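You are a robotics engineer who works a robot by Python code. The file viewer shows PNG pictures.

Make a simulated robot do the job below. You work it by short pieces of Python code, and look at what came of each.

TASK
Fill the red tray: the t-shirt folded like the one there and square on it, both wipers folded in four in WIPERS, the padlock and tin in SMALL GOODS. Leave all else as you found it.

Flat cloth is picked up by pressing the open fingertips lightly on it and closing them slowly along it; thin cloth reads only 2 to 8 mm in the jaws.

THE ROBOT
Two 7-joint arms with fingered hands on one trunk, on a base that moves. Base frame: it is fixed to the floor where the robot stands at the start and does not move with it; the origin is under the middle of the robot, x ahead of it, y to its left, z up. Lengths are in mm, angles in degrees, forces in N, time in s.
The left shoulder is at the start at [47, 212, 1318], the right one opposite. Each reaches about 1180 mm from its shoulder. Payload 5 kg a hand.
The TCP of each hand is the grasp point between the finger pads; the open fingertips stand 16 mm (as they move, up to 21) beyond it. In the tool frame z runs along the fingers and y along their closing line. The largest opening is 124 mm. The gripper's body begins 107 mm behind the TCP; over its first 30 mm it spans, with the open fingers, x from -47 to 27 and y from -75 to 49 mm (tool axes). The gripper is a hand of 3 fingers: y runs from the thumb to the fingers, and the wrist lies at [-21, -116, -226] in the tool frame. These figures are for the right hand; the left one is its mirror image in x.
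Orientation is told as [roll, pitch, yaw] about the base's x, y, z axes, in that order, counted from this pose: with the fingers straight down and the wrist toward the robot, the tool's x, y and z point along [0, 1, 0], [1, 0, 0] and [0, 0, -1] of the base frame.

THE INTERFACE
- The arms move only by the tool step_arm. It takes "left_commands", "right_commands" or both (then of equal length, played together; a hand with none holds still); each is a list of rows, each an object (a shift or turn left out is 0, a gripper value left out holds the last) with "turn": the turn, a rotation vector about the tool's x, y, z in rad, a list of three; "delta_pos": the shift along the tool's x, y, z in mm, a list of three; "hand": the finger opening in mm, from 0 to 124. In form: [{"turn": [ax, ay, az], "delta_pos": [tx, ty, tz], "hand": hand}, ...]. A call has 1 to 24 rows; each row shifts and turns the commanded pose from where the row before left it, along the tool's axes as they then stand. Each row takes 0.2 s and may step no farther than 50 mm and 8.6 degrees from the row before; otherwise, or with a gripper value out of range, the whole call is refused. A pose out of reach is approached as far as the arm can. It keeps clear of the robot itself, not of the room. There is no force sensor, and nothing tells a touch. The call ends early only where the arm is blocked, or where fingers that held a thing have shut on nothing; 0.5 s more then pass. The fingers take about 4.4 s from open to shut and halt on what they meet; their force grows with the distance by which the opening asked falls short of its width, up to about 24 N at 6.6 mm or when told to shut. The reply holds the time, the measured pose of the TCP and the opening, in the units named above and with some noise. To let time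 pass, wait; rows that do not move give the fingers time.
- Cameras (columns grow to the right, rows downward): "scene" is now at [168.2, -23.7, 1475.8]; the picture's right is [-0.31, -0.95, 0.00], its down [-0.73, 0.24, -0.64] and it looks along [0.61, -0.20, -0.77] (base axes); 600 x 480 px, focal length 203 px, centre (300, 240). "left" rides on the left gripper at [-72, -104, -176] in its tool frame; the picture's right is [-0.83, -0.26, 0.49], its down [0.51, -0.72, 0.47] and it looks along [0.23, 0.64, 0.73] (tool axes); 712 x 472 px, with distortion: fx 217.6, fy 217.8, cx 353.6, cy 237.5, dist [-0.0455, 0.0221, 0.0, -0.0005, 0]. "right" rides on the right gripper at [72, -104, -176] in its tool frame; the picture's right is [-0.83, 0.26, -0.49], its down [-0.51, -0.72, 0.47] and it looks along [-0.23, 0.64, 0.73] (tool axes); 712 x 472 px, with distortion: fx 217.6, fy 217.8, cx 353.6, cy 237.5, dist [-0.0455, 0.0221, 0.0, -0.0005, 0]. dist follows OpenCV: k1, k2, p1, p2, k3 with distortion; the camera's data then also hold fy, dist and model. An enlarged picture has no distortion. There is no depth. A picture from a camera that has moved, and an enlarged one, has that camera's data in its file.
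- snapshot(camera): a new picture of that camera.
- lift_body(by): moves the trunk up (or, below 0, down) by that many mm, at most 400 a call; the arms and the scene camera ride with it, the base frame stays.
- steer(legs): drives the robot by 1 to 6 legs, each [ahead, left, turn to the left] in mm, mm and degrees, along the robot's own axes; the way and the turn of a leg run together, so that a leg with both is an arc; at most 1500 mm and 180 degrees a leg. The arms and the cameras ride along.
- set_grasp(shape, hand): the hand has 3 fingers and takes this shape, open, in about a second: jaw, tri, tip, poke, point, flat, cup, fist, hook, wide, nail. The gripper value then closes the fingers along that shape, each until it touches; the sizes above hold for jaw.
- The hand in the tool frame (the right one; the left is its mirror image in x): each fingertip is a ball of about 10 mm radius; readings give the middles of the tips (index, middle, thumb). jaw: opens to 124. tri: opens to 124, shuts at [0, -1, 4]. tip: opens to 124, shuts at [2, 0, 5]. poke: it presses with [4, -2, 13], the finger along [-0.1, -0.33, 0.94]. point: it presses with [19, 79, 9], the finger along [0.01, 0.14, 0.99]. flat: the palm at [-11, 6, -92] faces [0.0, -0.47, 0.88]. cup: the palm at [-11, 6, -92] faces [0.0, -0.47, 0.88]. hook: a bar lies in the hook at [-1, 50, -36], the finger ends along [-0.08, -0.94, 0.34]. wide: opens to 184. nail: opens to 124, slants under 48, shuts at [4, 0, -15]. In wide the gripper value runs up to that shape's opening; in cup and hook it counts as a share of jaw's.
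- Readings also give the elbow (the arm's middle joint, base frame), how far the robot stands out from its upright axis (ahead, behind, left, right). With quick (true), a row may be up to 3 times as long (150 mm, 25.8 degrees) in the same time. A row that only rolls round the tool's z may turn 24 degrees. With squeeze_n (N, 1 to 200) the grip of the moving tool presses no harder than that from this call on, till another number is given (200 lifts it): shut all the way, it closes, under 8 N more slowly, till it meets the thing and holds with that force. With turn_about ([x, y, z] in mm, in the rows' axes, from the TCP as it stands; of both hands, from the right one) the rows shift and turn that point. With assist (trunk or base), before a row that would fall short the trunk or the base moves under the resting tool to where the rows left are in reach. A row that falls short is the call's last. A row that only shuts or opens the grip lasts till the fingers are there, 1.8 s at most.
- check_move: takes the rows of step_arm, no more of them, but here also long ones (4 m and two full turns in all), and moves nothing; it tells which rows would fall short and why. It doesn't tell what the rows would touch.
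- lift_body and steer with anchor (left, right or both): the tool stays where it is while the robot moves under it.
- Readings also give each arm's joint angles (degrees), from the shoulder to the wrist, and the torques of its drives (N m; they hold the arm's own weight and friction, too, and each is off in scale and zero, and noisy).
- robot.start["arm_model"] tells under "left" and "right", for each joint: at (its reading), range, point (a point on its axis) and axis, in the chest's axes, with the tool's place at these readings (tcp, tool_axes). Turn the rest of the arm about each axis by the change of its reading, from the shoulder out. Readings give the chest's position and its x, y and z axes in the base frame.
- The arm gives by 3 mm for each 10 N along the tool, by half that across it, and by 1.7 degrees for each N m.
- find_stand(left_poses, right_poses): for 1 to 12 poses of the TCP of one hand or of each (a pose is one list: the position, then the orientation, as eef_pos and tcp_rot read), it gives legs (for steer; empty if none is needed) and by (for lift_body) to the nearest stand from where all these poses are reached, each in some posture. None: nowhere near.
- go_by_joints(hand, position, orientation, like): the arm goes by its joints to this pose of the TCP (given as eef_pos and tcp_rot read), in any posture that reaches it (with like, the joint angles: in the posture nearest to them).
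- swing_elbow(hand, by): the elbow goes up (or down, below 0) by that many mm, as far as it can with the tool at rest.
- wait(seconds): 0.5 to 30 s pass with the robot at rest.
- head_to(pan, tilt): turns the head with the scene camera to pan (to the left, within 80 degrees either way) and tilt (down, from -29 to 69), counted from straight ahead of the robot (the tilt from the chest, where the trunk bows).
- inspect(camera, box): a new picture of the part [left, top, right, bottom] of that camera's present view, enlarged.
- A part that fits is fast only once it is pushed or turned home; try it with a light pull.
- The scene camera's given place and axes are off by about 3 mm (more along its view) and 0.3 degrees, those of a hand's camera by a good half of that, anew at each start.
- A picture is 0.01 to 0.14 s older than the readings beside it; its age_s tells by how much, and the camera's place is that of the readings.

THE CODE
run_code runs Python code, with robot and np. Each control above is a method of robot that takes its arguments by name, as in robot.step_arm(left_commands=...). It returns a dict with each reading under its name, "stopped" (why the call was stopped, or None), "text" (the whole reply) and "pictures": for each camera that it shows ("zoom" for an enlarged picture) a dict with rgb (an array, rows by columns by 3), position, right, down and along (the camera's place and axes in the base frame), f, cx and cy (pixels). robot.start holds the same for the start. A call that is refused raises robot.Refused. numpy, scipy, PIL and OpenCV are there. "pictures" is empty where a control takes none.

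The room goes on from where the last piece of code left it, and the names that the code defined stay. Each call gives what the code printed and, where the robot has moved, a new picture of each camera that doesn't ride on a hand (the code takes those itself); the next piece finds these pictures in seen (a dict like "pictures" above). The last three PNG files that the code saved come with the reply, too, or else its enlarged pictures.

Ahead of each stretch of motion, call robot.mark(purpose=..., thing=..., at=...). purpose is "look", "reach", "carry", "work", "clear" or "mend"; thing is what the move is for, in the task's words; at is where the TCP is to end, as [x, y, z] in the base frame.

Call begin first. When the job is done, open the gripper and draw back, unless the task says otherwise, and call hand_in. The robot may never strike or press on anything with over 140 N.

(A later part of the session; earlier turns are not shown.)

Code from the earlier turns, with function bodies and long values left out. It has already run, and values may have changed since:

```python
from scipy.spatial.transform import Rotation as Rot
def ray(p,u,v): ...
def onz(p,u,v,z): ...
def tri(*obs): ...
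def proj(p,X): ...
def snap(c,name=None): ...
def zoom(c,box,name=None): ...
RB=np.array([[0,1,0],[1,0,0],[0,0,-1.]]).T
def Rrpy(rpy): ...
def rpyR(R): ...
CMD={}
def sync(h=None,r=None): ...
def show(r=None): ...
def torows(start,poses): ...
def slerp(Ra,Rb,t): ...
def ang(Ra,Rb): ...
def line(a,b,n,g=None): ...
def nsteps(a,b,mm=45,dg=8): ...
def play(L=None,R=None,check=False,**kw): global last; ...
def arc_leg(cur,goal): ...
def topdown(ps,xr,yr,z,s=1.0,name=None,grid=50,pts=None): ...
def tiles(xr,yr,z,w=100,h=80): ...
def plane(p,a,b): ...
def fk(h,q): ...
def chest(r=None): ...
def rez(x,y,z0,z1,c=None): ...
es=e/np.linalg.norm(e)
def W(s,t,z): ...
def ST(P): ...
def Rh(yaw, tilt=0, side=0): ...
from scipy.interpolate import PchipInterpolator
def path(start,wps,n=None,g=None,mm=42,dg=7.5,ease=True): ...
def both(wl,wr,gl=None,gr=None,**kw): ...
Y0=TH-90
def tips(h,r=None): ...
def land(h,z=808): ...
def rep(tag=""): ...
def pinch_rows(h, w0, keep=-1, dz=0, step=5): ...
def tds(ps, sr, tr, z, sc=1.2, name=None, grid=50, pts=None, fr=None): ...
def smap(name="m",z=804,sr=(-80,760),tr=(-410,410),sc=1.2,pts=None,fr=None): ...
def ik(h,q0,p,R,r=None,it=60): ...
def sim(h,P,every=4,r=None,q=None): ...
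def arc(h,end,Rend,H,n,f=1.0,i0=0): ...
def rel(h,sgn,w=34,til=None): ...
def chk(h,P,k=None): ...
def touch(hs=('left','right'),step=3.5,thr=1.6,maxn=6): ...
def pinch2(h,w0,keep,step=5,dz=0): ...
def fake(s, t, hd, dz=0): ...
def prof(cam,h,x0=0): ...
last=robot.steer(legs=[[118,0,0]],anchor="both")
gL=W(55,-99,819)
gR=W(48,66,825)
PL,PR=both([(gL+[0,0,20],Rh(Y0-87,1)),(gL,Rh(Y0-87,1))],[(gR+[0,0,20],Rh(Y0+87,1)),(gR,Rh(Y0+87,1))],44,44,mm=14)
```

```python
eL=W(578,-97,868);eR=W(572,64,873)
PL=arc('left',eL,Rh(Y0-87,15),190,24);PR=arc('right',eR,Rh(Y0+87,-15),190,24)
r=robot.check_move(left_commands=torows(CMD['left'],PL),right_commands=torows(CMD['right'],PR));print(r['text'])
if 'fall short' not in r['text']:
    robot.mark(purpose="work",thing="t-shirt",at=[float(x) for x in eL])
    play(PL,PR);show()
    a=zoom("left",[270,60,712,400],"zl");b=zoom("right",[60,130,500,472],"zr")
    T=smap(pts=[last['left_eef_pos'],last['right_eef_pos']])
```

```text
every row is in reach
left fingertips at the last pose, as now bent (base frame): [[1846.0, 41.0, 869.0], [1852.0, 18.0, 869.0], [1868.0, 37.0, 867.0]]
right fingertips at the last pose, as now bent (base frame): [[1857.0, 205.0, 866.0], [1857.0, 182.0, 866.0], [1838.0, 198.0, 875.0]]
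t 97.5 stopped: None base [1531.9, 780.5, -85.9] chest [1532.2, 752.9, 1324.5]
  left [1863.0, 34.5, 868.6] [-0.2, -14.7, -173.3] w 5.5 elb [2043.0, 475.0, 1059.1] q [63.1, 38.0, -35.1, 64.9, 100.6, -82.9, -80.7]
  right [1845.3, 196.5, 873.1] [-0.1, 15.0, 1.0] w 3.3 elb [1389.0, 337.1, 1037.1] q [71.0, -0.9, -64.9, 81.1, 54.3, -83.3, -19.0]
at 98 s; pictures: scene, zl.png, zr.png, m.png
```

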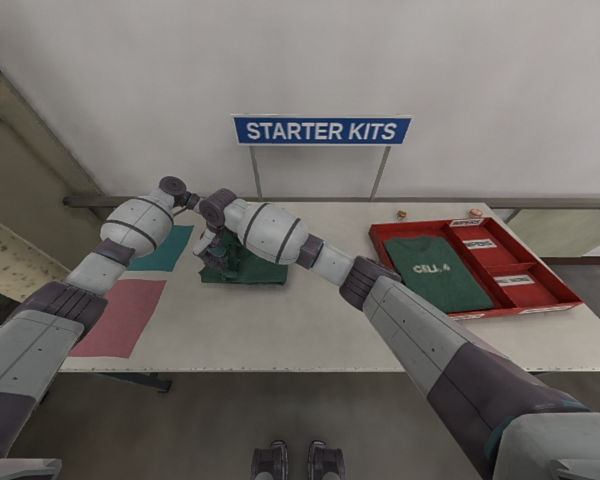

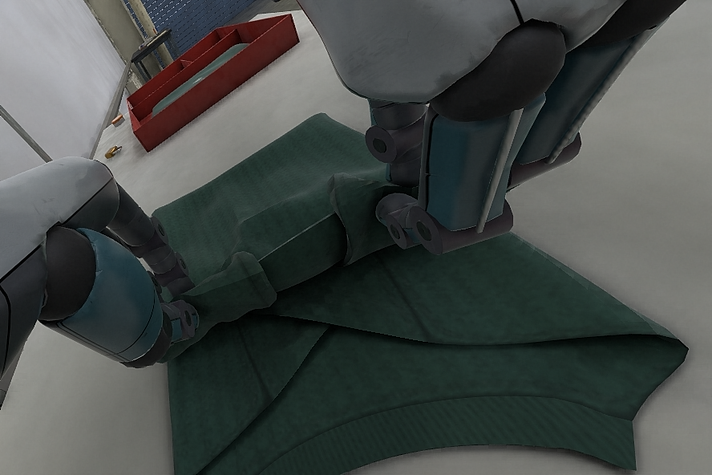

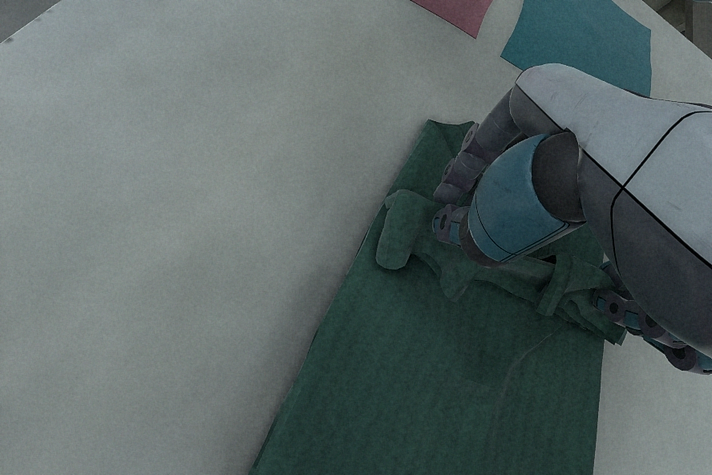

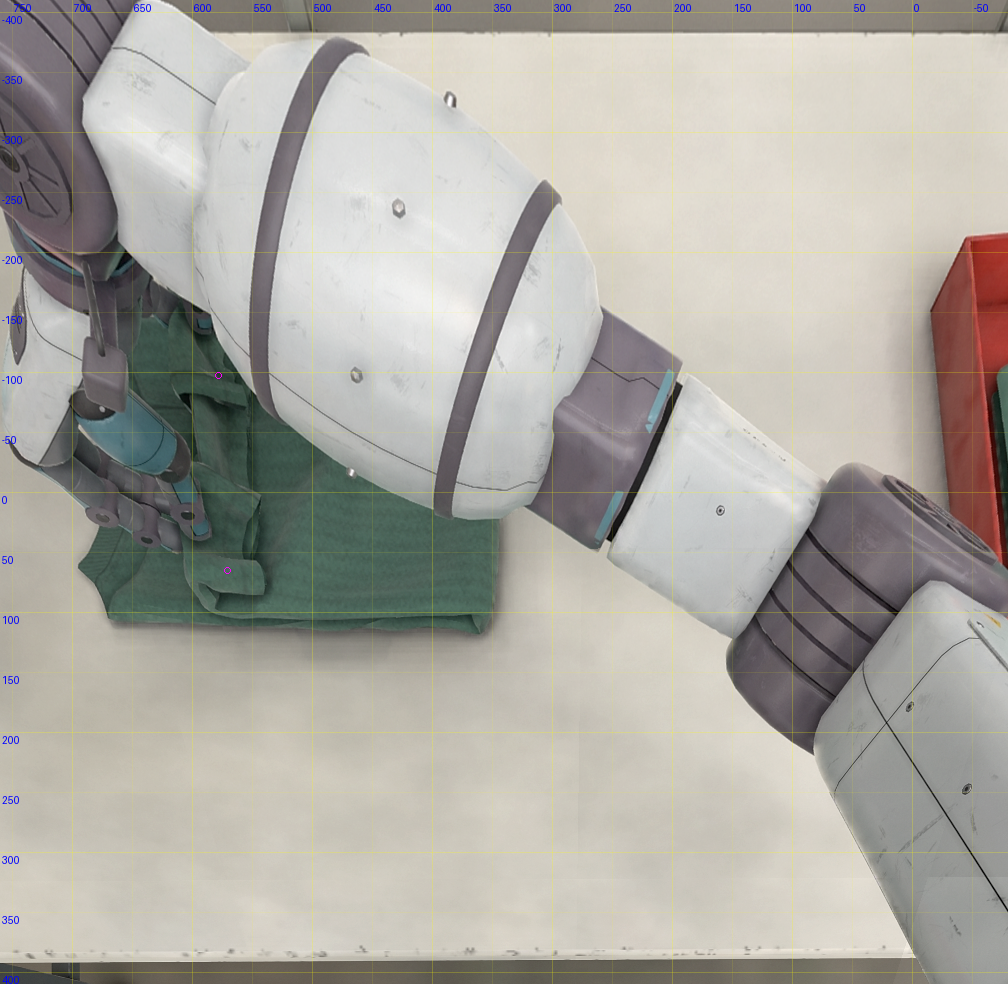

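```python
TS=tiles([640,1320],[-280,400],830);tds(TS,(-420,20),(-230,290),830,2,"sample")
def rel2(h,d,w,til,n=6,dz=0):
    p,R=CMD[h];return [(p+d*(w/2+2)*i/n+np.array([0,0,dz*i/n]),slerp(R,til,i/n),float(w)) for i in range(1,n+1)]
PL,PR=both([(W(581,-96,846),Rh(Y0-87,15))],[(W(575,64,851),Rh(Y0+87,-15))],mm=14)
play(PL,PR)
robot.mark(purpose="clear",thing="t-shirt",at=[float(x) for x in W(700,-100,920)])
PL=rel2('left',es,34,Rh(Y0-87,4),dz=-4);PR=rel2('right',es,34,Rh(Y0+87,-4),dz=-4)
PL+=path(PL[-1][:2],[(W(650,-97,839),Rh(Y0-87,0)),(W(705,-98,837),Rh(Y0-87,0)),(W(720,-105,920),Rh(Y0-85,0))],n=10,mm=25)
PR+=path(PR[-1][:2],[(W(645,65,845),Rh(Y0+87,0)),(W(700,66,843),Rh(Y0+87,0)),(W(700,85,925),Rh(Y0+80,0))],n=10,mm=25)
sim('left',PL,5);sim('right',PR,5)
r=robot.check_move(left_commands=torows(CMD['left'],PL),right_commands=torows(CMD['right'],PR));print(r['text'])
```

```text
left 0 tcp [1869.2   35.9  845.3] err 0 q [ 62.  38. -36.  64.  99. -82. -82.] elb [2040.  477. 1055.] wr [2035.   34. 1039.]
left 5 tcp [1885.   37.  842.] err 0 q [ 64.  39. -40.  66.  93. -82. -78.] elb [2048.  473. 1068.] wr [2018.   31. 1059.]
left 10 tcp [1980.9   41.5  837.2] err 0 q [ 67.  42. -40.  59.  92. -85. -85.] elb [2066.  475. 1090.] wr [2099.   34. 1063.]
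left 15 tcp [2005.4   35.8  920. ] err 0 q [ 71.  45. -39.  61.  93. -90. -80.] elb [2086.  473. 1122.] wr [2123.   32. 1146.]
right 0 tcp [1852.8  195.2  850.3] err 0 q [ 69.  -1. -65.  79.  54. -80. -20.] elb [1390.  345. 1026.] wr [1792.  173. 1096.]
right 5 tcp [1868.6  196.2  847. ] err 0 q [ 66.   1. -62.  81.  55. -73. -23.] elb [1374.  360. 1005.] wr [1769.  174. 1080.]
right 10 tcp [1964.   203.3  843.4] err 0 q [ 67.  -9. -63.  70.  54. -67. -25.] elb [1452.  370. 1016.] wr [1849.  181. 1069.]
right 15 tcp [1973.   224.1  925. ] err 0 q [ 69.  -9. -62.  80.  48. -73. -10.] elb [1454.  359. 1030.] wr [1855.  216. 1150.]
every row is in reach
left fingertips at the last pose, as now bent (base frame): [[1990.0, 43.0, 916.0], [2000.0, 19.0, 918.0], [2011.0, 40.0, 920.0]]
right fingertips at the last pose, as now bent (base frame): [[1984.0, 233.0, 920.0], [1979.0, 209.0, 921.0], [1964.0, 228.0, 923.0]]
at 99 s; pictures: scene, sample.png
```

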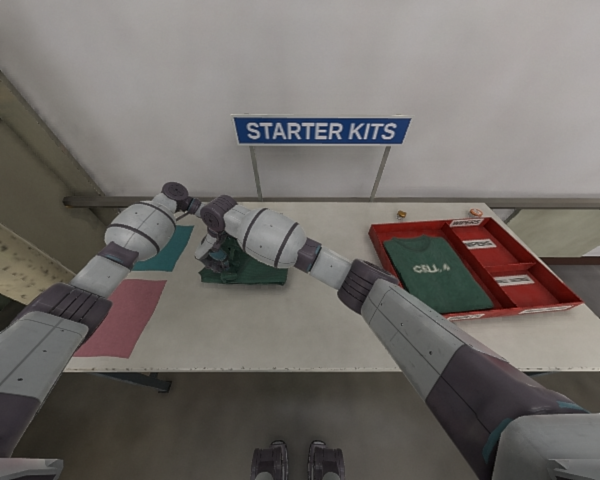

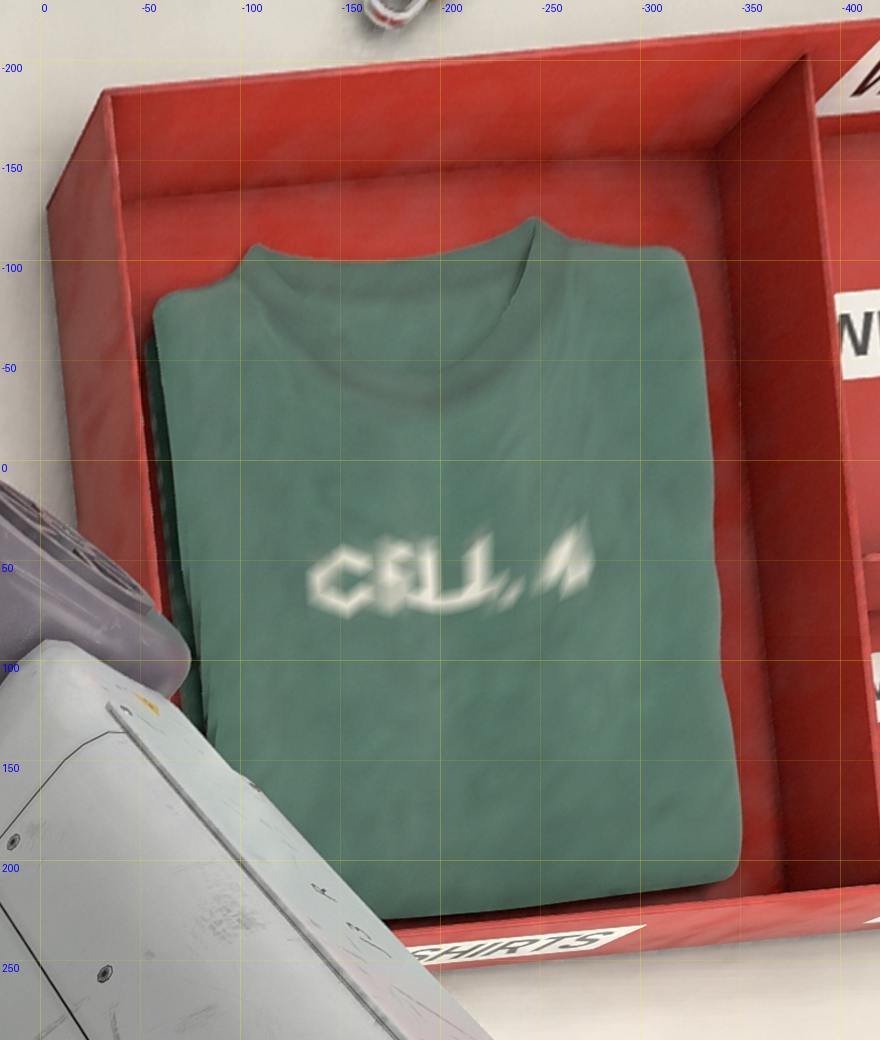

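```python
play(PL,PR);show()
a=zoom("left",[270,60,712,400],"zl");b=zoom("right",[60,130,500,472],"zr")
T=smap(z=815,sr=(250,800),tr=(-220,200),sc=1.8)
```

```text
t 102.4 stopped: None base [1531.9, 780.6, -85.9] chest [1532.5, 753.1, 1325.0]
  left [2005.2, 35.3, 921.2] [0.0, -0.2, -171.2] w 32.2 elb [2084.0, 472.9, 1120.9] q [70.8, 44.5, -37.8, 61.2, 92.8, -90.1, -80.5]
  right [1971.6, 226.2, 924.2] [0.1, 0.0, -6.2] w 36.3 elb [1416.2, 282.0, 1146.7] q [87.3, -3.3, -85.0, 80.0, 66.3, -55.2, 2.6]
at 102 s; pictures: scene, zl.png, zr.png, m.png
```

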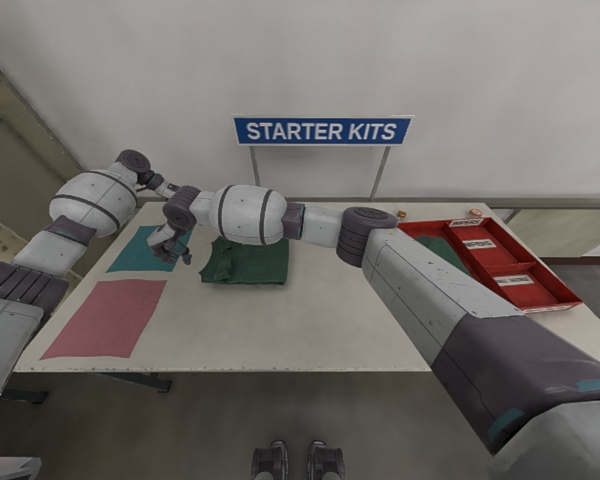

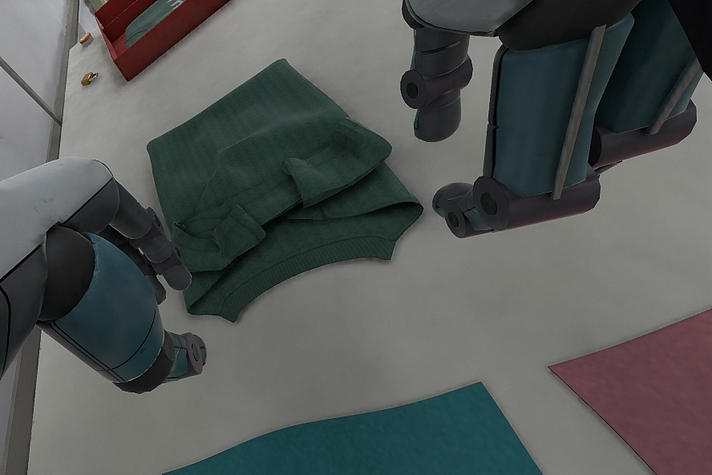

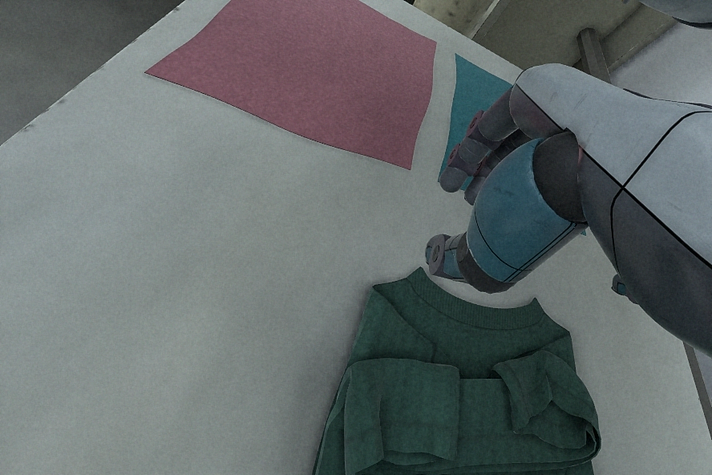

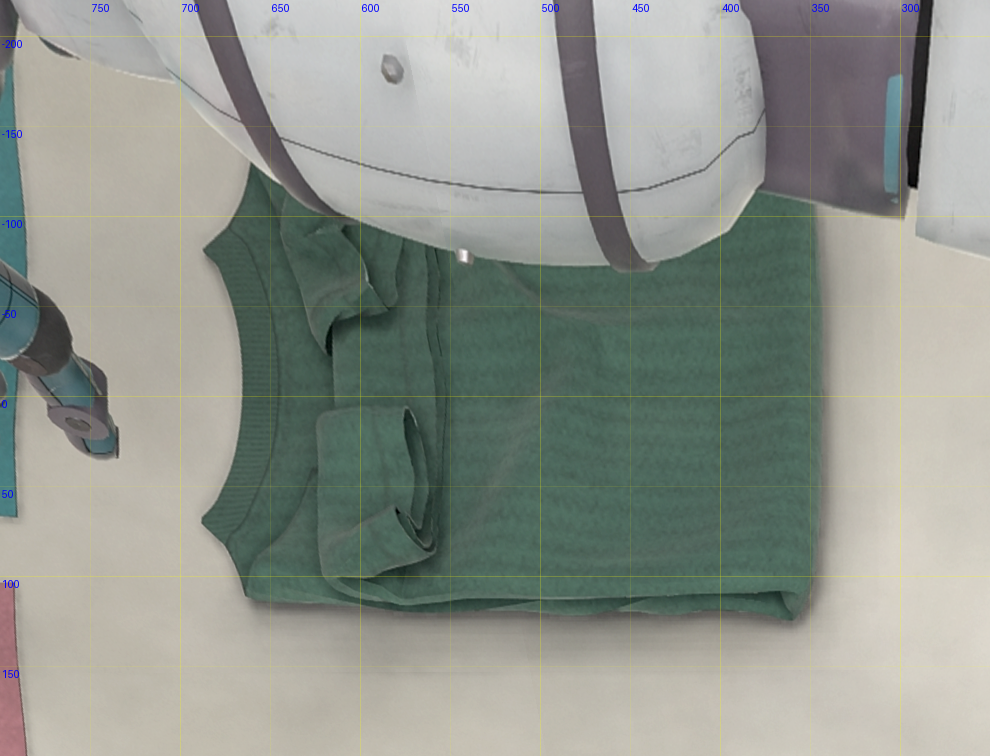

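```python
def segd(a,b,c,d):
    A=a+np.linspace(0,1,25)[:,None]*(b-a);B=c+np.linspace(0,1,25)[:,None]*(d-c)
    return np.linalg.norm(A[:,None]-B[None],axis=2).min()
def balls(h,q,r=None):
    c,C=chest(r);p,R,pts,ax=fk(h,q);P=c+pts@C.T;p=c+C@p;R=C@R;sx=1 if h=='right' else -1
    a5=C@ax[4];a5=a5*np.sign(a5@(P[5]-P[3]))
    B=[(P[3],65),(P[5],55),(P[5]-a5*90,60),(P[5]-a5*160,80),(P[5]-a5*250,55),(P[5]-a5*330,55),(p+R@[72*sx,-104,-176],22),(p+R@[-15*sx,-60,-160],45),(p+R@[-5*sx,10,-95],42),(p+R@[-3*sx,0,-30],35),((P[3]+P[1])/2,65),((3*P[3]+P[1])/4,60)]
    return B
def gap(ql,qr,r=None):
    return min((round(float(np.linalg.norm(a-b)-ra-rb)),i,j) for i,(a,ra) in enumerate(balls('left',ql,r)) for j,(b,rb) in enumerate(balls('right',qr,r)))
def sim2(PL,PR,r=None,q=None,every=4):
    ql,qr=q or (last['left_joint angles'],last['right_joint angles'])
    for i,(a,b) in enumerate(zip(PL,PR)):
        ql,el,pl=ik('left',ql,a[0],a[1],r);qr,er,pr=ik('right',qr,b[0],b[1],r)
        if i%every==0 or i==len(PL)-1 or max(el,er)>2: print(i,"e %.0f %.0f"%(el,er),ql.round(),qr.round(),"elb z",pl[3,2].round(),pr[3,2].round(),"gap",gap(ql,qr,r))
    return ql,qr
wl=[(W(560,-125,925),Rh(Y0-92,-3)),(W(365,-108,880),Rh(Y0-100,-7))];wr=[(W(440,130,930),Rh(Y0+10,0)),(W(362,80,885),Rh(Y0-78,-7))]
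PL,PR=both(wl,wr,34,34);print(len(PL))
sim2(PL,PR)
r=robot.check_move(left_commands=torows(CMD['left'],PL[1::2]),right_commands=torows(CMD['right'],PR[1::2]));print(r['text'])
print("from s=520");sim2(PL,PR,r=fake(520,690,Y0-10))
```

```text
23
0 e 0 0 [ 71.  44. -38.  62.  92. -90. -80.] [ 87.  -1. -85.  84.  63. -56.   9.] elb z 1120.0 1146.0 gap (66, 3, 8)
4 e 0 0 [ 72.  40. -40.  64.  90. -90. -77.] [ 84.  13. -85. 108.  40. -70.  48.] elb z 1115.0 1121.0 gap (146, 3, 8)
8 e 0 0 [ 73.  37. -43.  66.  88. -89. -74.] [ 79.  19. -83. 119.  28. -91.  74.] elb z 1110.0 1094.0 gap (170, 11, 6)
12 e 0 0 [ 74.  33. -45.  69.  86. -89. -70.] [  75.   17.  -80.  120.   24. -110.   94.] elb z 1102.0 1062.0 gap (160, 11, 6)
16 e 0 0 [ 74.  29. -48.  71.  83. -88. -68.] [  87.   17.  -91.  114.   43. -114.  131.] elb z 1092.0 1145.0 gap (96, 3, 6)
20 e 0 0 [ 74.  24. -50.  70.  80. -86. -66.] [  91.   15.  -95.  104.   59. -114.  157.] elb z 1082.0 1175.0 gap (13, 3, 6)
22 e 0 0 [ 74.  23. -51.  70.  79. -86. -66.] [  91.   14.  -94.  100.   64. -114.  164.] elb z 1079.0 1172.0 gap (-12, 3, 6)
every row is in reach
left fingertips at the last pose, as now bent (base frame): [[1634.0, 20.0, 876.0], [1632.0, -3.0, 876.0], [1687.0, 6.0, 883.0]]
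right fingertips at the last pose, as now bent (base frame): [[1613.0, 186.0, 881.0], [1605.0, 209.0, 881.0], [1662.0, 212.0, 889.0]]
from s=520
0 e 0 0 [ 64.  46. -37.  79.  89. -80. -59.] [ 87.  13. -85.  97.  72. -56.  -5.] elb z 1095.0 1143.0 gap (111, 8, 8)
4 e 0 0 [ 68.  41. -41.  77.  86. -81. -57.] [ 83.  29. -83. 116.  50. -62.  30.] elb z 1092.0 1133.0 gap (160, 8, 8)
8 e 0 0 [ 71.  35. -44.  75.  83. -82. -56.] [ 78.  37. -79. 125.  35. -76.  57.] elb z 1092.0 1117.0 gap (188, 8, 8)
12 e 0 0 [ 74.  30. -47.  73.  81. -82. -55.] [ 74.  36. -76. 126.  28. -94.  80.] elb z 1091.0 1094.0 gap (177, 8, 8)
16 e 0 0 [ 75.  24. -50.  70.  78. -81. -54.] [  71.   32.  -72.  121.   27. -110.  100.] elb z 1089.0 1065.0 gap (135, 3, 6)
20 e 0 0 [ 76.  17. -52.  65.  76. -80. -55.] [  82.   29.  -82.  111.   43. -114.  132.] elb z 1089.0 1124.0 gap (48, 3, 6)
22 e 0 0 [ 77.  15. -53.  63.  75. -79. -56.] [  85.   27.  -85.  106.   50. -114.  142.] elb z 1089.0 1140.0 gap (20, 3, 6)
at 102 s; pictures: scene
```

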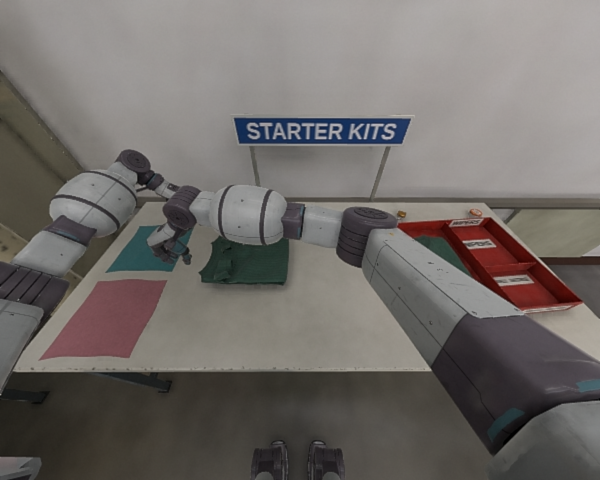

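```python
nat=([50,25,-22,90,25,-80,10],[50,25,-22,90,25,-80,10])
for st in [(620,700,-25),(700,700,-35),(760,690,-40),(800,690,-45)]:
    fr=fake(st[0],st[1],Y0+st[2]);print(st)
    for z in (830,1150):
        sim2([(W(365,-108,z),Rh(Y0-100,-7))],[(W(362,80,z),Rh(Y0-78,-7))],r=fr,q=nat)
print("lay")
for st in [(-190,690,4.5),(-100,700,0),(-190,720,4.5)]:
    fr=fake(st[0],st[1],Y0+st[2]);print(st)
    for t,z in ((-110,1200),(60,1050),(180,880)):
        sim2([(W(-190+94-t*0.08,t+7,z),Rh(Y0-5.5,0))],[(W(-190-94-t*0.08,t-7,z),Rh(Y0+16.5,0))],r=fr,q=nat)
```

```text
(620, 700, -25)
0 e 0 0 [ 67.  17. -34.  61.  61. -81. -56.] [  42.   -6.  -32.   94.  -24. -113.   74.] elb z 1035.0 897.0 gap (19, 3, 6)
0 e 0 166 [  85.   17.  -29.   70.   65. -103.  -41.] [  60.  -22.  -11.  103.  -64. -114.   31.] elb z 1160.0 1010.0 gap (80, 6, 6)
(700, 700, -35)
0 e 0 0 [ 66.  21. -31.  61.  60. -79. -52.] [  46.   -8.  -34.   88.  -21. -107.   70.] elb z 1036.0 915.0 gap (30, 3, 6)
0 e 0 138 [  84.   22.  -26.   70.   63. -102.  -38.] [  63.  -22.  -14.   97.  -52. -114.   34.] elb z 1159.0 1026.0 gap (78, 6, 6)
(760, 690, -40)
0 e 0 0 [ 67.  22. -29.  59.  58. -77. -49.] [  49.   -8.  -34.   85.  -19. -103.   66.] elb z 1039.0 925.0 gap (34, 6, 6)
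0 e 0 109 [  84.   23.  -25.   69.   61. -101.  -36.] [  65.  -22.  -14.   93.  -45. -114.   35.] elb z 1162.0 1037.0 gap (68, 6, 6)
(800, 690, -45)
0 e 0 0 [ 67.  24. -27.  58.  58. -76. -48.] [  51.  -10.  -35.   79.  -17. -100.   64.] elb z 1043.0 940.0 gap (34, 6, 6)
0 e 0 84 [  84.   25.  -24.   67.   60. -100.  -35.] [  68.  -22.  -17.   88.  -37. -114.   38.] elb z 1165.0 1054.0 gap (59, 6, 6)
lay
(-190, 690, 4.5)
0 e 0 0 [  77.   10.  -26.   97.   24. -109.   23.] [  75.   18.  -21.   99.   32. -108.   16.] elb z 1094.0 1091.0 gap (43, 6, 6)
0 e 0 0 [  53.   15.  -29.  125.   18. -111.   30.] [  49.   25.  -19.  127.   29. -107.   24.] elb z 949.0 956.0 gap (43, 6, 6)
0 e 0 0 [ 27.  21. -34. 134.   4. -95.  32.] [ 21.  30. -21. 136.  17. -88.  26.] elb z 873.0 901.0 gap (43, 6, 6)
(-100, 700, 0)
0 e 0 0 [  77.    7.  -27.   96.   20. -110.   27.] [  76.   20.  -19.   95.   36. -104.   10.] elb z 1098.0 1101.0 gap (43, 6, 6)
0 e 0 0 [  54.   11.  -33.  122.   12. -113.   34.] [  49.   29.  -16.  124.   36. -102.   18.] elb z 950.0 969.0 gap (43, 6, 6)
0 e 0 0 [ 30.  15. -39. 130.  -3. -99.  36.] [ 20.  35. -15. 133.  27. -83.  19.] elb z 864.0 923.0 gap (43, 6, 6)
(-190, 720, 4.5)
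0 e 0 0 [  79.    9.  -26.   92.   24. -106.   21.] [  77.   17.  -21.   94.   31. -105.   14.] elb z 1107.0 1103.0 gap (43, 6, 6)
0 e 0 0 [  55.   15.  -29.  121.   18. -109.   29.] [  51.   24.  -20.  123.   29. -105.   22.] elb z 958.0 963.0 gap (43, 6, 6)
0 e 0 0 [ 30.  20. -33. 130.   6. -95.  31.] [ 24.  30. -21. 132.  18. -88.  25.] elb z 876.0 901.0 gap (43, 6, 6)
at 102 s; pictures: none, as the robot has not moved
```

```python
def go(s,t,hd,anchor=None):
    global last
    P=W(s,t,0);leg=arc_leg(last['robot x, y, heading'],[P[0],P[1],Y0+hd]);print("leg",np.round(leg))
    last=robot.steer(legs=[leg],**({'anchor':anchor} if anchor else {}));sync();show();print("stand",ST(last['robot x, y, heading']))
    if 'cut short' in last['text'] or last['stopped']: print(last['text'][-300:])
robot.mark(purpose="reach",thing="t-shirt",at=[1880,-45,920])
go(720,700,-38)
T=smap(z=815,sr=(250,800),tr=(-220,200),sc=1.8)
print(ST(last['left_eef_pos']),ST(last['right_eef_pos']))
```

```text
leg [-169.  399.  -38.]
t 106.9 stopped: None base [1953.5, 832.3, -125.2] chest [1937.4, 811.9, 1325.1]
  left [1853.1, -43.5, 921.1] [0.0, -0.2, 149.8] w 32.2 elb [2189.0, 247.0, 1121.2] q [70.8, 44.5, -37.8, 61.2, 92.8, -90.1, -80.5]
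  right [1947.0, 126.0, 925.0] [0.1, 0.0, -45.2] w 36.3 elb [1549.9, 518.9, 1147.0] q [87.3, -3.3, -85.0, 80.0, 66.4, -55.2, 2.5]
stand [720.3 693.2]
[ 562.9 -174.2] [667.6 -11.2]
at 107 s; pictures: scene, m.png
```

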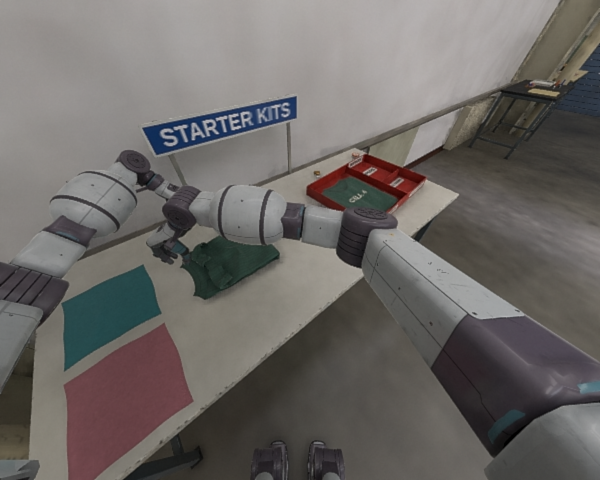

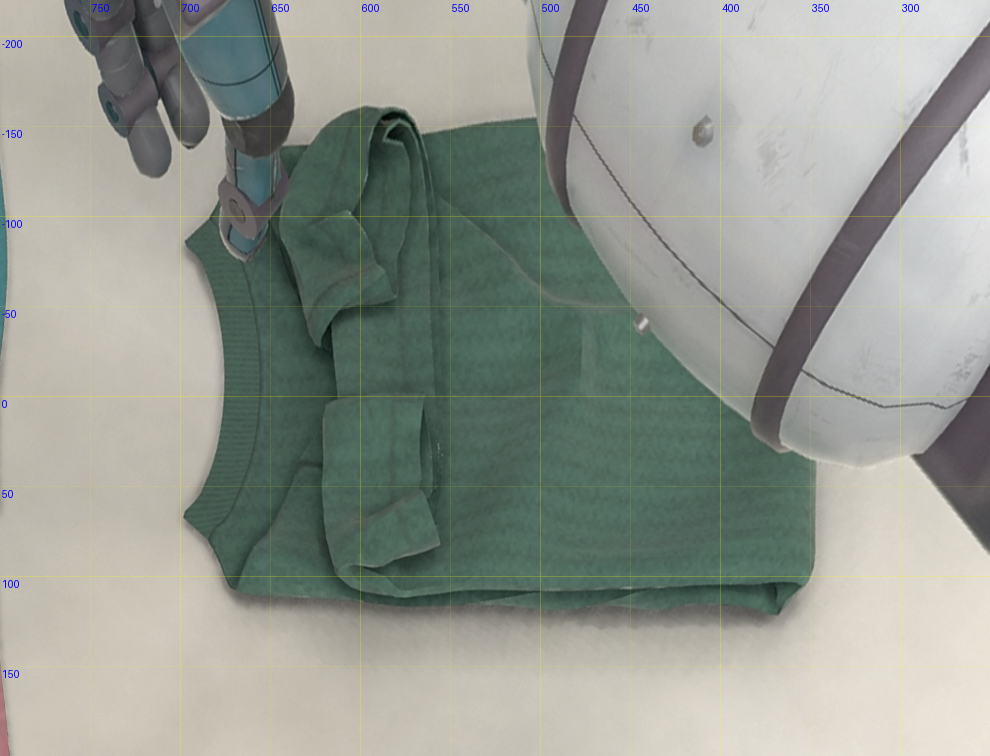

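```python
wl=[(W(450,-140,915),Rh(Y0-108,-3)),(W(368,-112,885),Rh(Y0-101,-6))];wr=[(W(500,95,925),Rh(Y0-20,0)),(W(366,74,890),Rh(Y0-77,-6))]
PL,PR=both(wl,wr,36,36);print(len(PL))
sim2(PL,PR)
r=robot.check_move(left_commands=torows(CMD['left'],PL),right_commands=torows(CMD['right'],PR));print(r['text'])
if 'fall short' not in r['text']:
    robot.mark(purpose="reach",thing="t-shirt",at=[float(x) for x in PL[-1][0]])
    play(PL,PR);show();print(gap(last['left_joint angles'],last['right_joint angles']))
    L=snap("left");R=snap("right")
    tds([L],(260,540),(-200,40),812,3,"tl",pts=land('left'));tds([R],(260,540),(-60,180),819,3,"tr",pts=land('right'))
    T=smap(z=815,sr=(250,800),tr=(-220,200),sc=1.8)
```

```text
17
0 e 0 0 [ 71.  44. -38.  62.  92. -89. -79.] [ 87.  -1. -85.  83.  63. -56.   9.] elb z 1120.0 1146.0 gap (66, 3, 8)
4 e 0 0 [ 71.  42. -39.  65.  89. -84. -68.] [ 84.  10. -85. 102.  40. -69.  47.] elb z 1112.0 1124.0 gap (128, 3, 8)
8 e 0 0 [ 71.  39. -41.  68.  84. -79. -57.] [ 81.  14. -82. 107.  30. -86.  71.] elb z 1105.0 1104.0 gap (150, 8, 8)
12 e 0 0 [ 72.  36. -43.  68.  79. -76. -50.] [  78.   13.  -78.  101.   27. -100.   89.] elb z 1099.0 1086.0 gap (101, 3, 6)
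16 e 0 0 [ 73.  32. -45.  66.  74. -74. -44.] [  77.    9.  -72.   89.   27. -108.  103.] elb z 1092.0 1073.0 gap (37, 6, 6)
every row is in reach
left fingertips at the last pose, as now bent (base frame): [[1630.0, 18.0, 877.0], [1628.0, -5.0, 877.0], [1683.0, 3.0, 884.0]]
right fingertips at the last pose, as now bent (base frame): [[1617.0, 176.0, 882.0], [1610.0, 199.0, 882.0], [1667.0, 199.0, 890.0]]
t 111.4 stopped: None base [1953.6, 832.3, -125.2] chest [1937.0, 811.8, 1324.8]
  left [1654.6, 7.0, 885.2] [0.2, 6.0, 172.6] w 34.0 elb [2084.9, 254.1, 1089.1] q [72.3, 31.8, -44.1, 66.3, 73.4, -74.3, -44.6]
  right [1640.6, 191.6, 889.6] [0.1, 6.0, -163.2] w 37.4 elb [1475.9, 605.1, 1083.2] q [78.2, 9.7, -74.6, 89.1, 29.1, -107.6, 104.3]
(37, 6, 6)
at 111 s; pictures: scene, tl.png, tr.png, m.png
```

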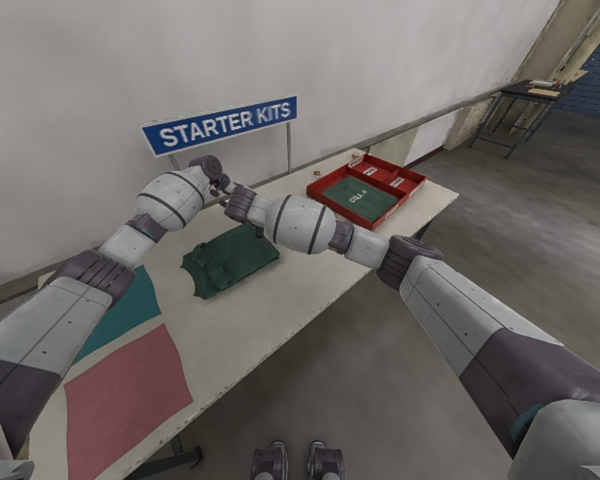

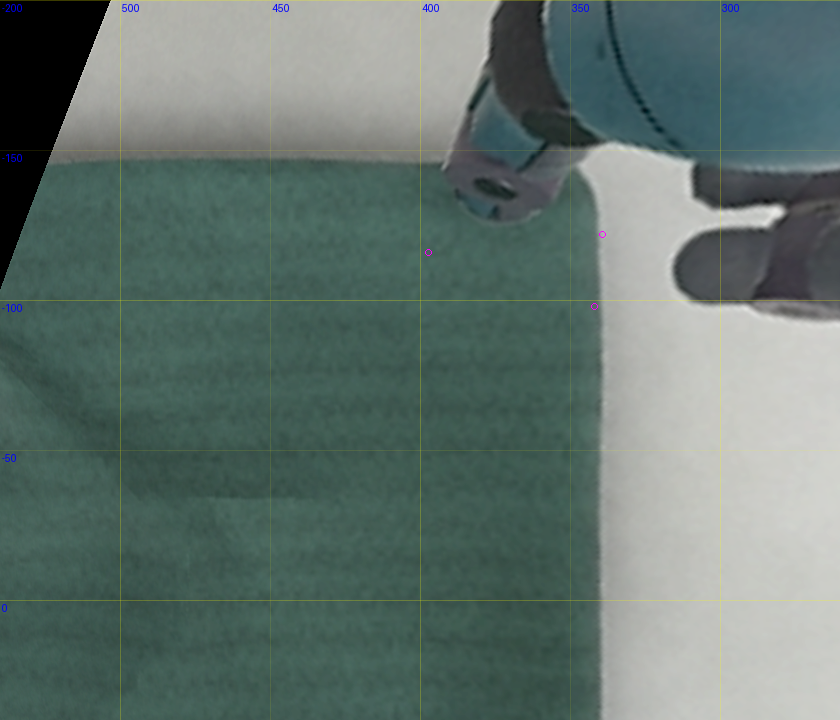

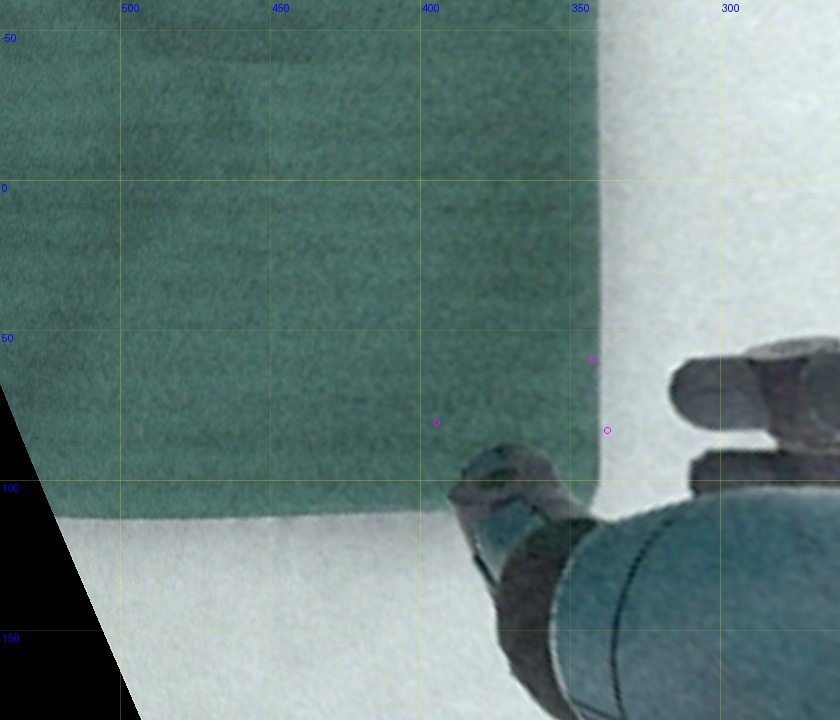

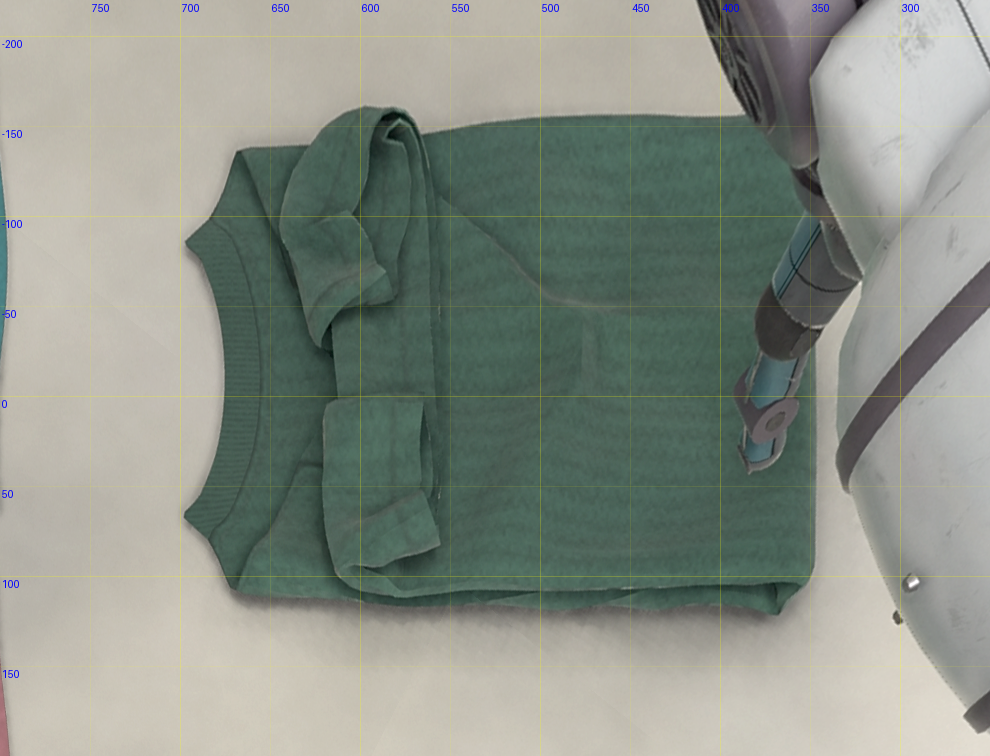

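```python
gL=W(356,-110,818);gR=W(357,74,824)
PL,PR=both([(gL+[0,0,35],Rh(Y0-100,-6)),(gL,Rh(Y0-100,-6))],[(gR+[0,0,35],Rh(Y0-79,-6)),(gR,Rh(Y0-79,-6))],40,40,mm=16)
play(PL,PR);rep();touch()
zL3=zoom("left",[260,170,500,370],"zl");zR3=zoom("right",[210,170,450,370],"zr")
```

```text
left cmd [1642.5    7.   818. ] err [0.1 0.5 1.4] rot [ 0.1  0.2 -0. ] w 38.1 tipz [6.5 4.9 3.8] tq [46.62, 1.5, 13.72, 13.99, 1.03, 0.16, 0.52]
 right cmd [1631.5  190.7  824. ] err [-0.4  0.9  0.6] rot [ 0.1 -0.   0.3] w 41.1 tipz [5.  4.7 3.6] tq [49.07, -7.13, 16.7, 13.4, -1.02, -0.16, 0.06]
touch left cmd [1642.5    7.   814. ] err [0.5 1.  2.7] rot [ 0.2  0.3 -0. ] w 41.1 tipz [4.7 4.9 3.4] tq [44.02, 0.42, 12.41, 13.35, 1.0, -0.26, 0.57]
touch right cmd [1631.5  190.7  817. ] err [0.  0.6 3. ] rot [0.2 0.2 0.3] w 39.6 tipz [4.8 4.7 4.4] tq [45.83, -6.38, 14.37, 11.6, -0.51, 0.13, 0.02]
at 115 s; pictures: scene, zl.png, zr.png
```

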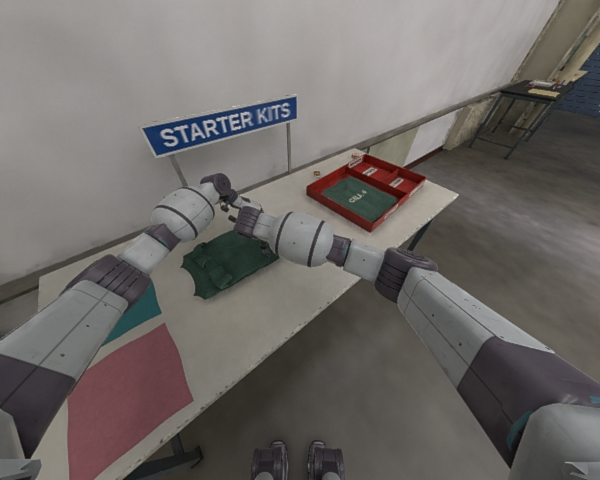

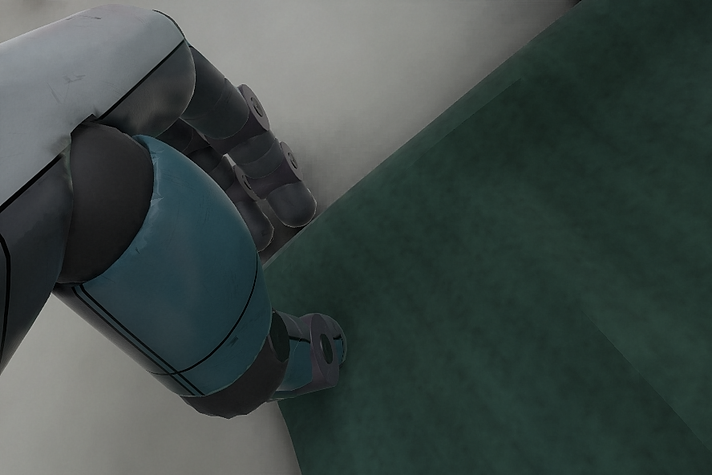

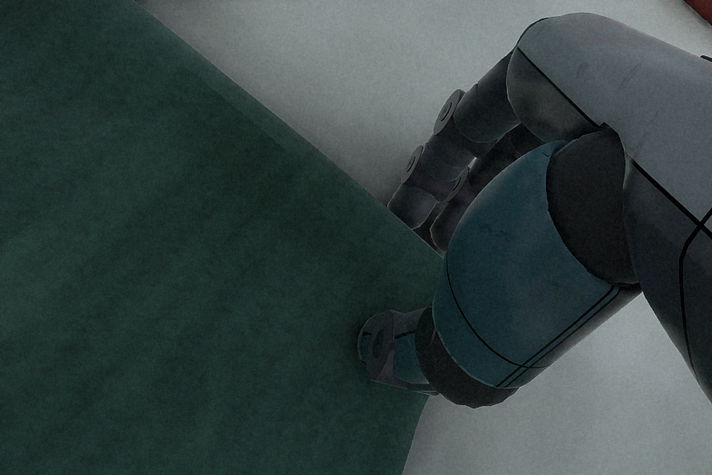

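```python
play(pinch2('left',40,-1.0,dz=-1),pinch2('right',40,-1.0,dz=-0.5));rep("shut");print(last['left_fingertips'],last['right_fingertips'])
zL3=zoom("left",[260,170,500,370],"zl");zR3=zoom("right",[210,170,450,370],"zr")
T=smap(z=815,sr=(250,800),tr=(-220,200),sc=1.8);print(ST(last['left_eef_pos']),ST(last['right_eef_pos']))
```

```text
shut left cmd [1662.4    4.9  813. ] err [0.3 1.7 4.8] rot [0.2 0.2 0.1] w 3.3 tipz [5.5 4.6 3.3] tq [40.92, 2.15, 11.97, 11.23, 0.28, 0.32, 0.44]
shut right cmd [1650.8  195.8  816.5] err [-0.5 -0.2  4. ] rot [ 0.3 -0.1  0.3] w 14.4 tipz [3.6 4.  0.9] tq [43.74, -8.89, 13.93, 12.06, 0.02, -0.45, -0.06]
[[-6.8, 9.0, 5.5], [14.8, 9.9, 4.6], [-0.3, -14.8, 3.3]] [[7.8, 15.4, 3.6], [-16.2, 16.0, 4.0], [1.8, -9.2, 0.9]]
[ 376.1 -111.8] [376.1  77.6]
at 120 s; pictures: scene, zl.png, zr.png, m.png
```

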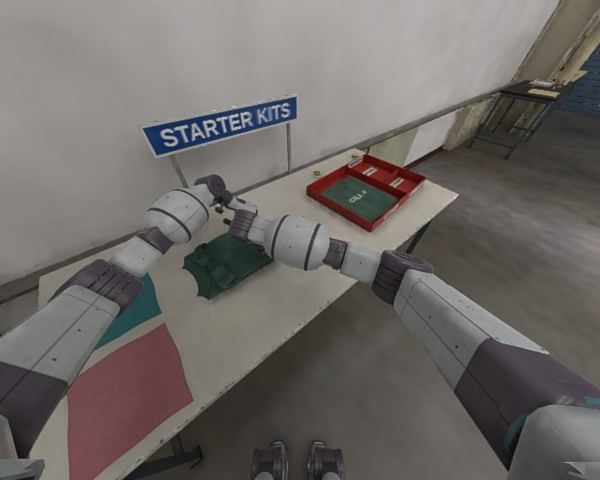

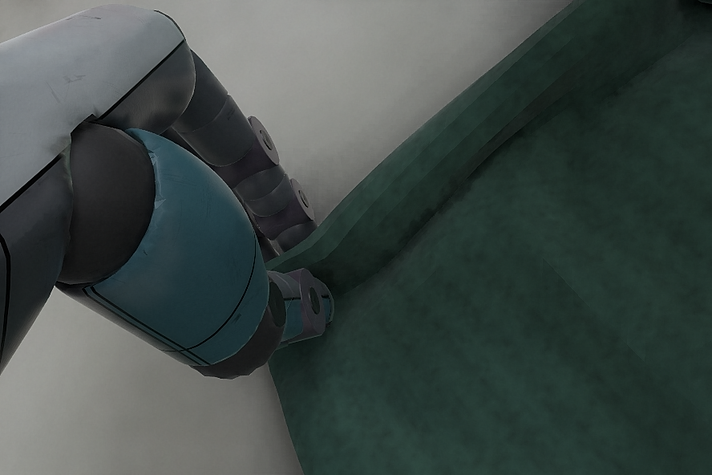

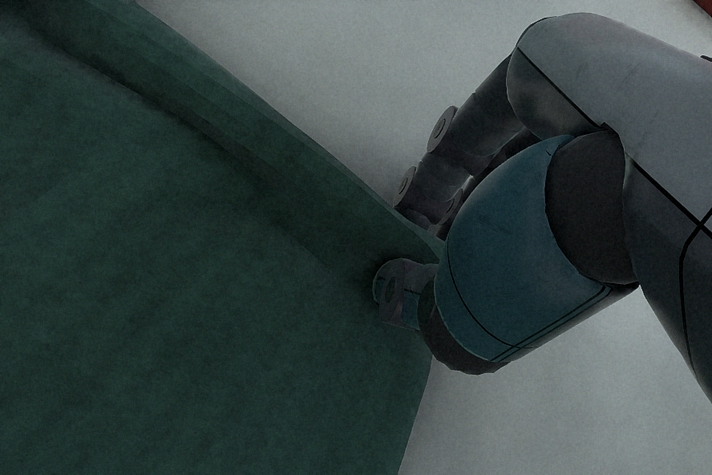

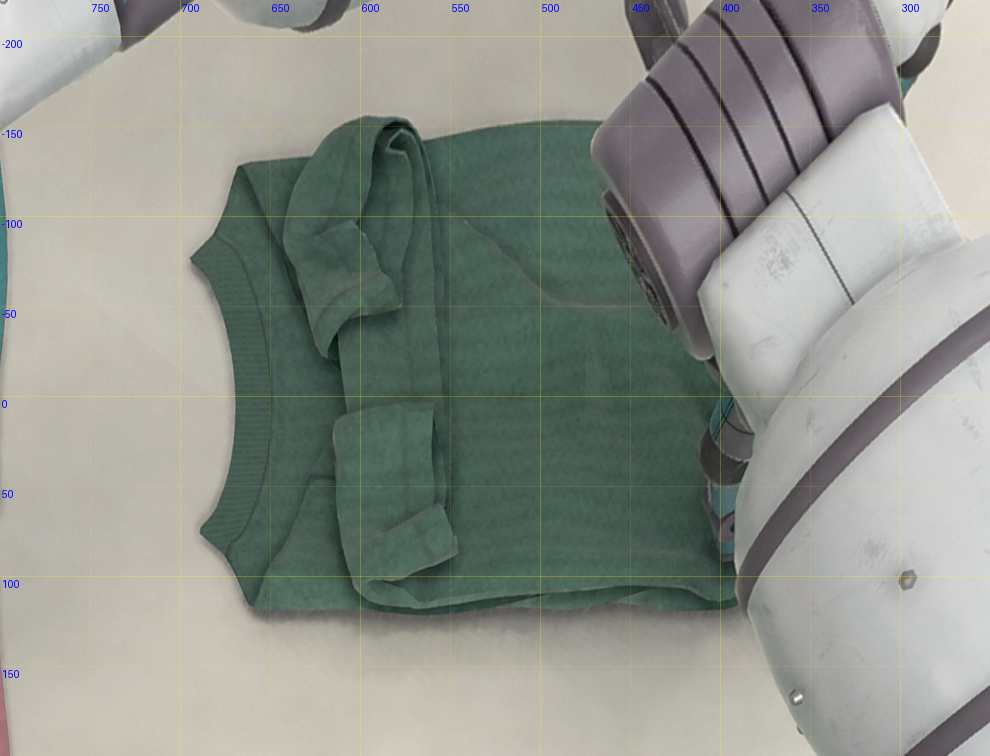

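```python
HALF=95.
def pair(c,yaw,tilt,toe=10.5,half=None):
    half=half or HALF;l=np.array([-np.sin(np.radians(yaw)),np.cos(np.radians(yaw)),0]);Rz=Rot.from_euler('z',yaw,degrees=True).as_matrix()
    Rt=Rz@Rot.from_euler('y',-tilt,degrees=True).as_matrix()
    f=lambda a:Rt@Rot.from_euler('z',a,degrees=True).as_matrix()@RB
    return (np.array(c)+l*half-[0,0,2.5],f(-toe)),(np.array(c)-l*half+[0,0,2.5],f(toe))
def pairpath(keys,mm=35,dg=6,n=None):
    # keys: (centre, yaw, tilt); the first is the present one
    K=np.array([np.r_[k[0],k[1],k[2]] for k in keys],float)
    def cost(a,b): return max((np.linalg.norm(b[:3]-a[:3])+HALF*np.radians(abs(b[3]-a[3])))/mm,np.hypot(b[3]-a[3],b[4]-a[4])/dg,1e-6)
    k=np.r_[0,np.cumsum([cost(K[i],K[i+1]) for i in range(len(K)-1)])];f=PchipInterpolator(k,K)
    uu=np.linspace(0,k[-1],300);Q=f(uu);c=np.r_[0,np.cumsum([cost(Q[i],Q[i+1]) for i in range(299)])]
    n=n or int(np.ceil(c[-1]))+2;w=np.ones(n)
    if n>4: w[0]=w[-1]=0.35;w[1]=w[-2]=0.7
    Z=[f(np.interp(x,c,uu)) for x in np.cumsum(w)/w.sum()*c[-1]]
    PP=[pair(z[:3],z[3],z[4]) for z in Z]
    return [p[0]+(None,) for p in PP],[p[1]+(None,) for p in PP]
k0=(W(376,-17,816),Y0-89.5,-6);k1=(W(392,-15,915),Y0-89.5,5)
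print(pair(*k0)[0][0]-CMD['left'][0],pair(*k0)[1][0]-CMD['right'][0])
PL,PR=pairpath([k0,k1],mm=18)
k2=(W(470,-5,1120),Y0-89.5,28);k3=(W(440,30,1205),Y0-78,35);k4=(W(270,135,1235),Y0-39,35)
QL,QR=pairpath([k1,k2,k3,k4]);print(len(QL))
sim2(PL+QL,PR+QR)
r=robot.check_move(left_commands=torows(CMD['left'],(PL+QL)[::-2][::-1]),right_commands=torows(CMD['right'],(PR+QR)[::-2][::-1]));print(r['text'])
robot.mark(purpose="carry",thing="t-shirt",at=[float(x) for x in pair(*k4)[0][0]])
play(PL,PR);show();print(last['left_fingertips'],last['right_fingertips'])
zL3=zoom("left",[230,130,600,472],"zl");zR3=zoom("right",[110,130,480,472],"zr");zs=zoom("scene",[150,170,320,310],"zs")
```

```text
[1.  1.5 0.5] [-1.5  0.1  2. ]
20
0 e 0 0 [ 69.  31. -44.  61.  74. -70. -49.] [  74.    9.  -77.   86.   25. -104.  108.] elb z 1068.0 1053.0 gap (42, 6, 6)
4 e 0 0 [ 67.  35. -40.  70.  78. -69. -47.] [  78.    7.  -78.   89.   23. -112.  108.] elb z 1072.0 1078.0 gap (42, 6, 6)
8 e 0 0 [ 66.  38. -37.  75.  82. -69. -47.] [  88.    6.  -88.   91.   33. -114.  117.] elb z 1075.0 1152.0 gap (42, 6, 6)
12 e 0 0 [ 60.  47. -26.  86.  93. -67. -49.] [ 115.   -6. -109.   93.   60. -114.  135.] elb z 1086.0 1362.0 gap (42, 6, 6)
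16 e 0 0 [ 58.  50. -17.  96.  99. -61. -43.] [ 135.  -11. -115.   99.   72. -114.  135.] elb z 1099.0 1509.0 gap (42, 6, 6)
20 e 0 0 [ 57.  55. -21. 116.  69. -50.  -3.] [ 144.    6. -118.  119.   57. -101.  126.] elb z 1117.0 1584.0 gap (42, 6, 6)
24 e 0 0 [ 63.  42. -28. 128.  30. -72.  30.] [ 149.   29. -128.  130.   34.  -77.  114.] elb z 1080.0 1585.0 gap (42, 6, 6)
27 e 0 0 [ 67.  33. -35. 129.  15. -86.  38.] [ 151.   40. -133.  129.   24.  -60.  106.] elb z 1068.0 1559.0 gap (42, 6, 6)
every row is in reach
left fingertips at the last pose, as now bent (base frame): [[1607.0, 190.0, 1234.0], [1623.0, 173.0, 1235.0], [1627.0, 199.0, 1222.0]]
right fingertips at the last pose, as now bent (base frame): [[1464.0, 284.0, 1242.0], [1442.0, 294.0, 1245.0], [1468.0, 306.0, 1232.0]]
t 121.9 stopped: None base [1953.6, 832.3, -125.2] chest [1936.9, 811.6, 1324.4]
  left [1679.6, 10.1, 912.2] [1.0, -5.1, 173.7] w 1.9 elb [2147.0, 264.0, 1074.1] q [66.5, 37.7, -38.2, 74.3, 81.2, -68.5, -46.6]
  right [1665.2, 198.7, 917.7] [-0.8, -5.0, -165.3] w 8.5 elb [1487.9, 573.9, 1113.9] q [83.2, 6.5, -82.8, 91.6, 26.5, -115.2, 112.2]
[[-6.7, 9.9, 5.7], [16.8, 9.0, 4.6], [0.6, -13.7, 2.1]] [[8.0, 13.6, 5.0], [-14.9, 14.2, 4.1], [3.1, -9.7, 1.8]]
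at 122 s; pictures: scene, zl.png, zr.png, zs.png
```

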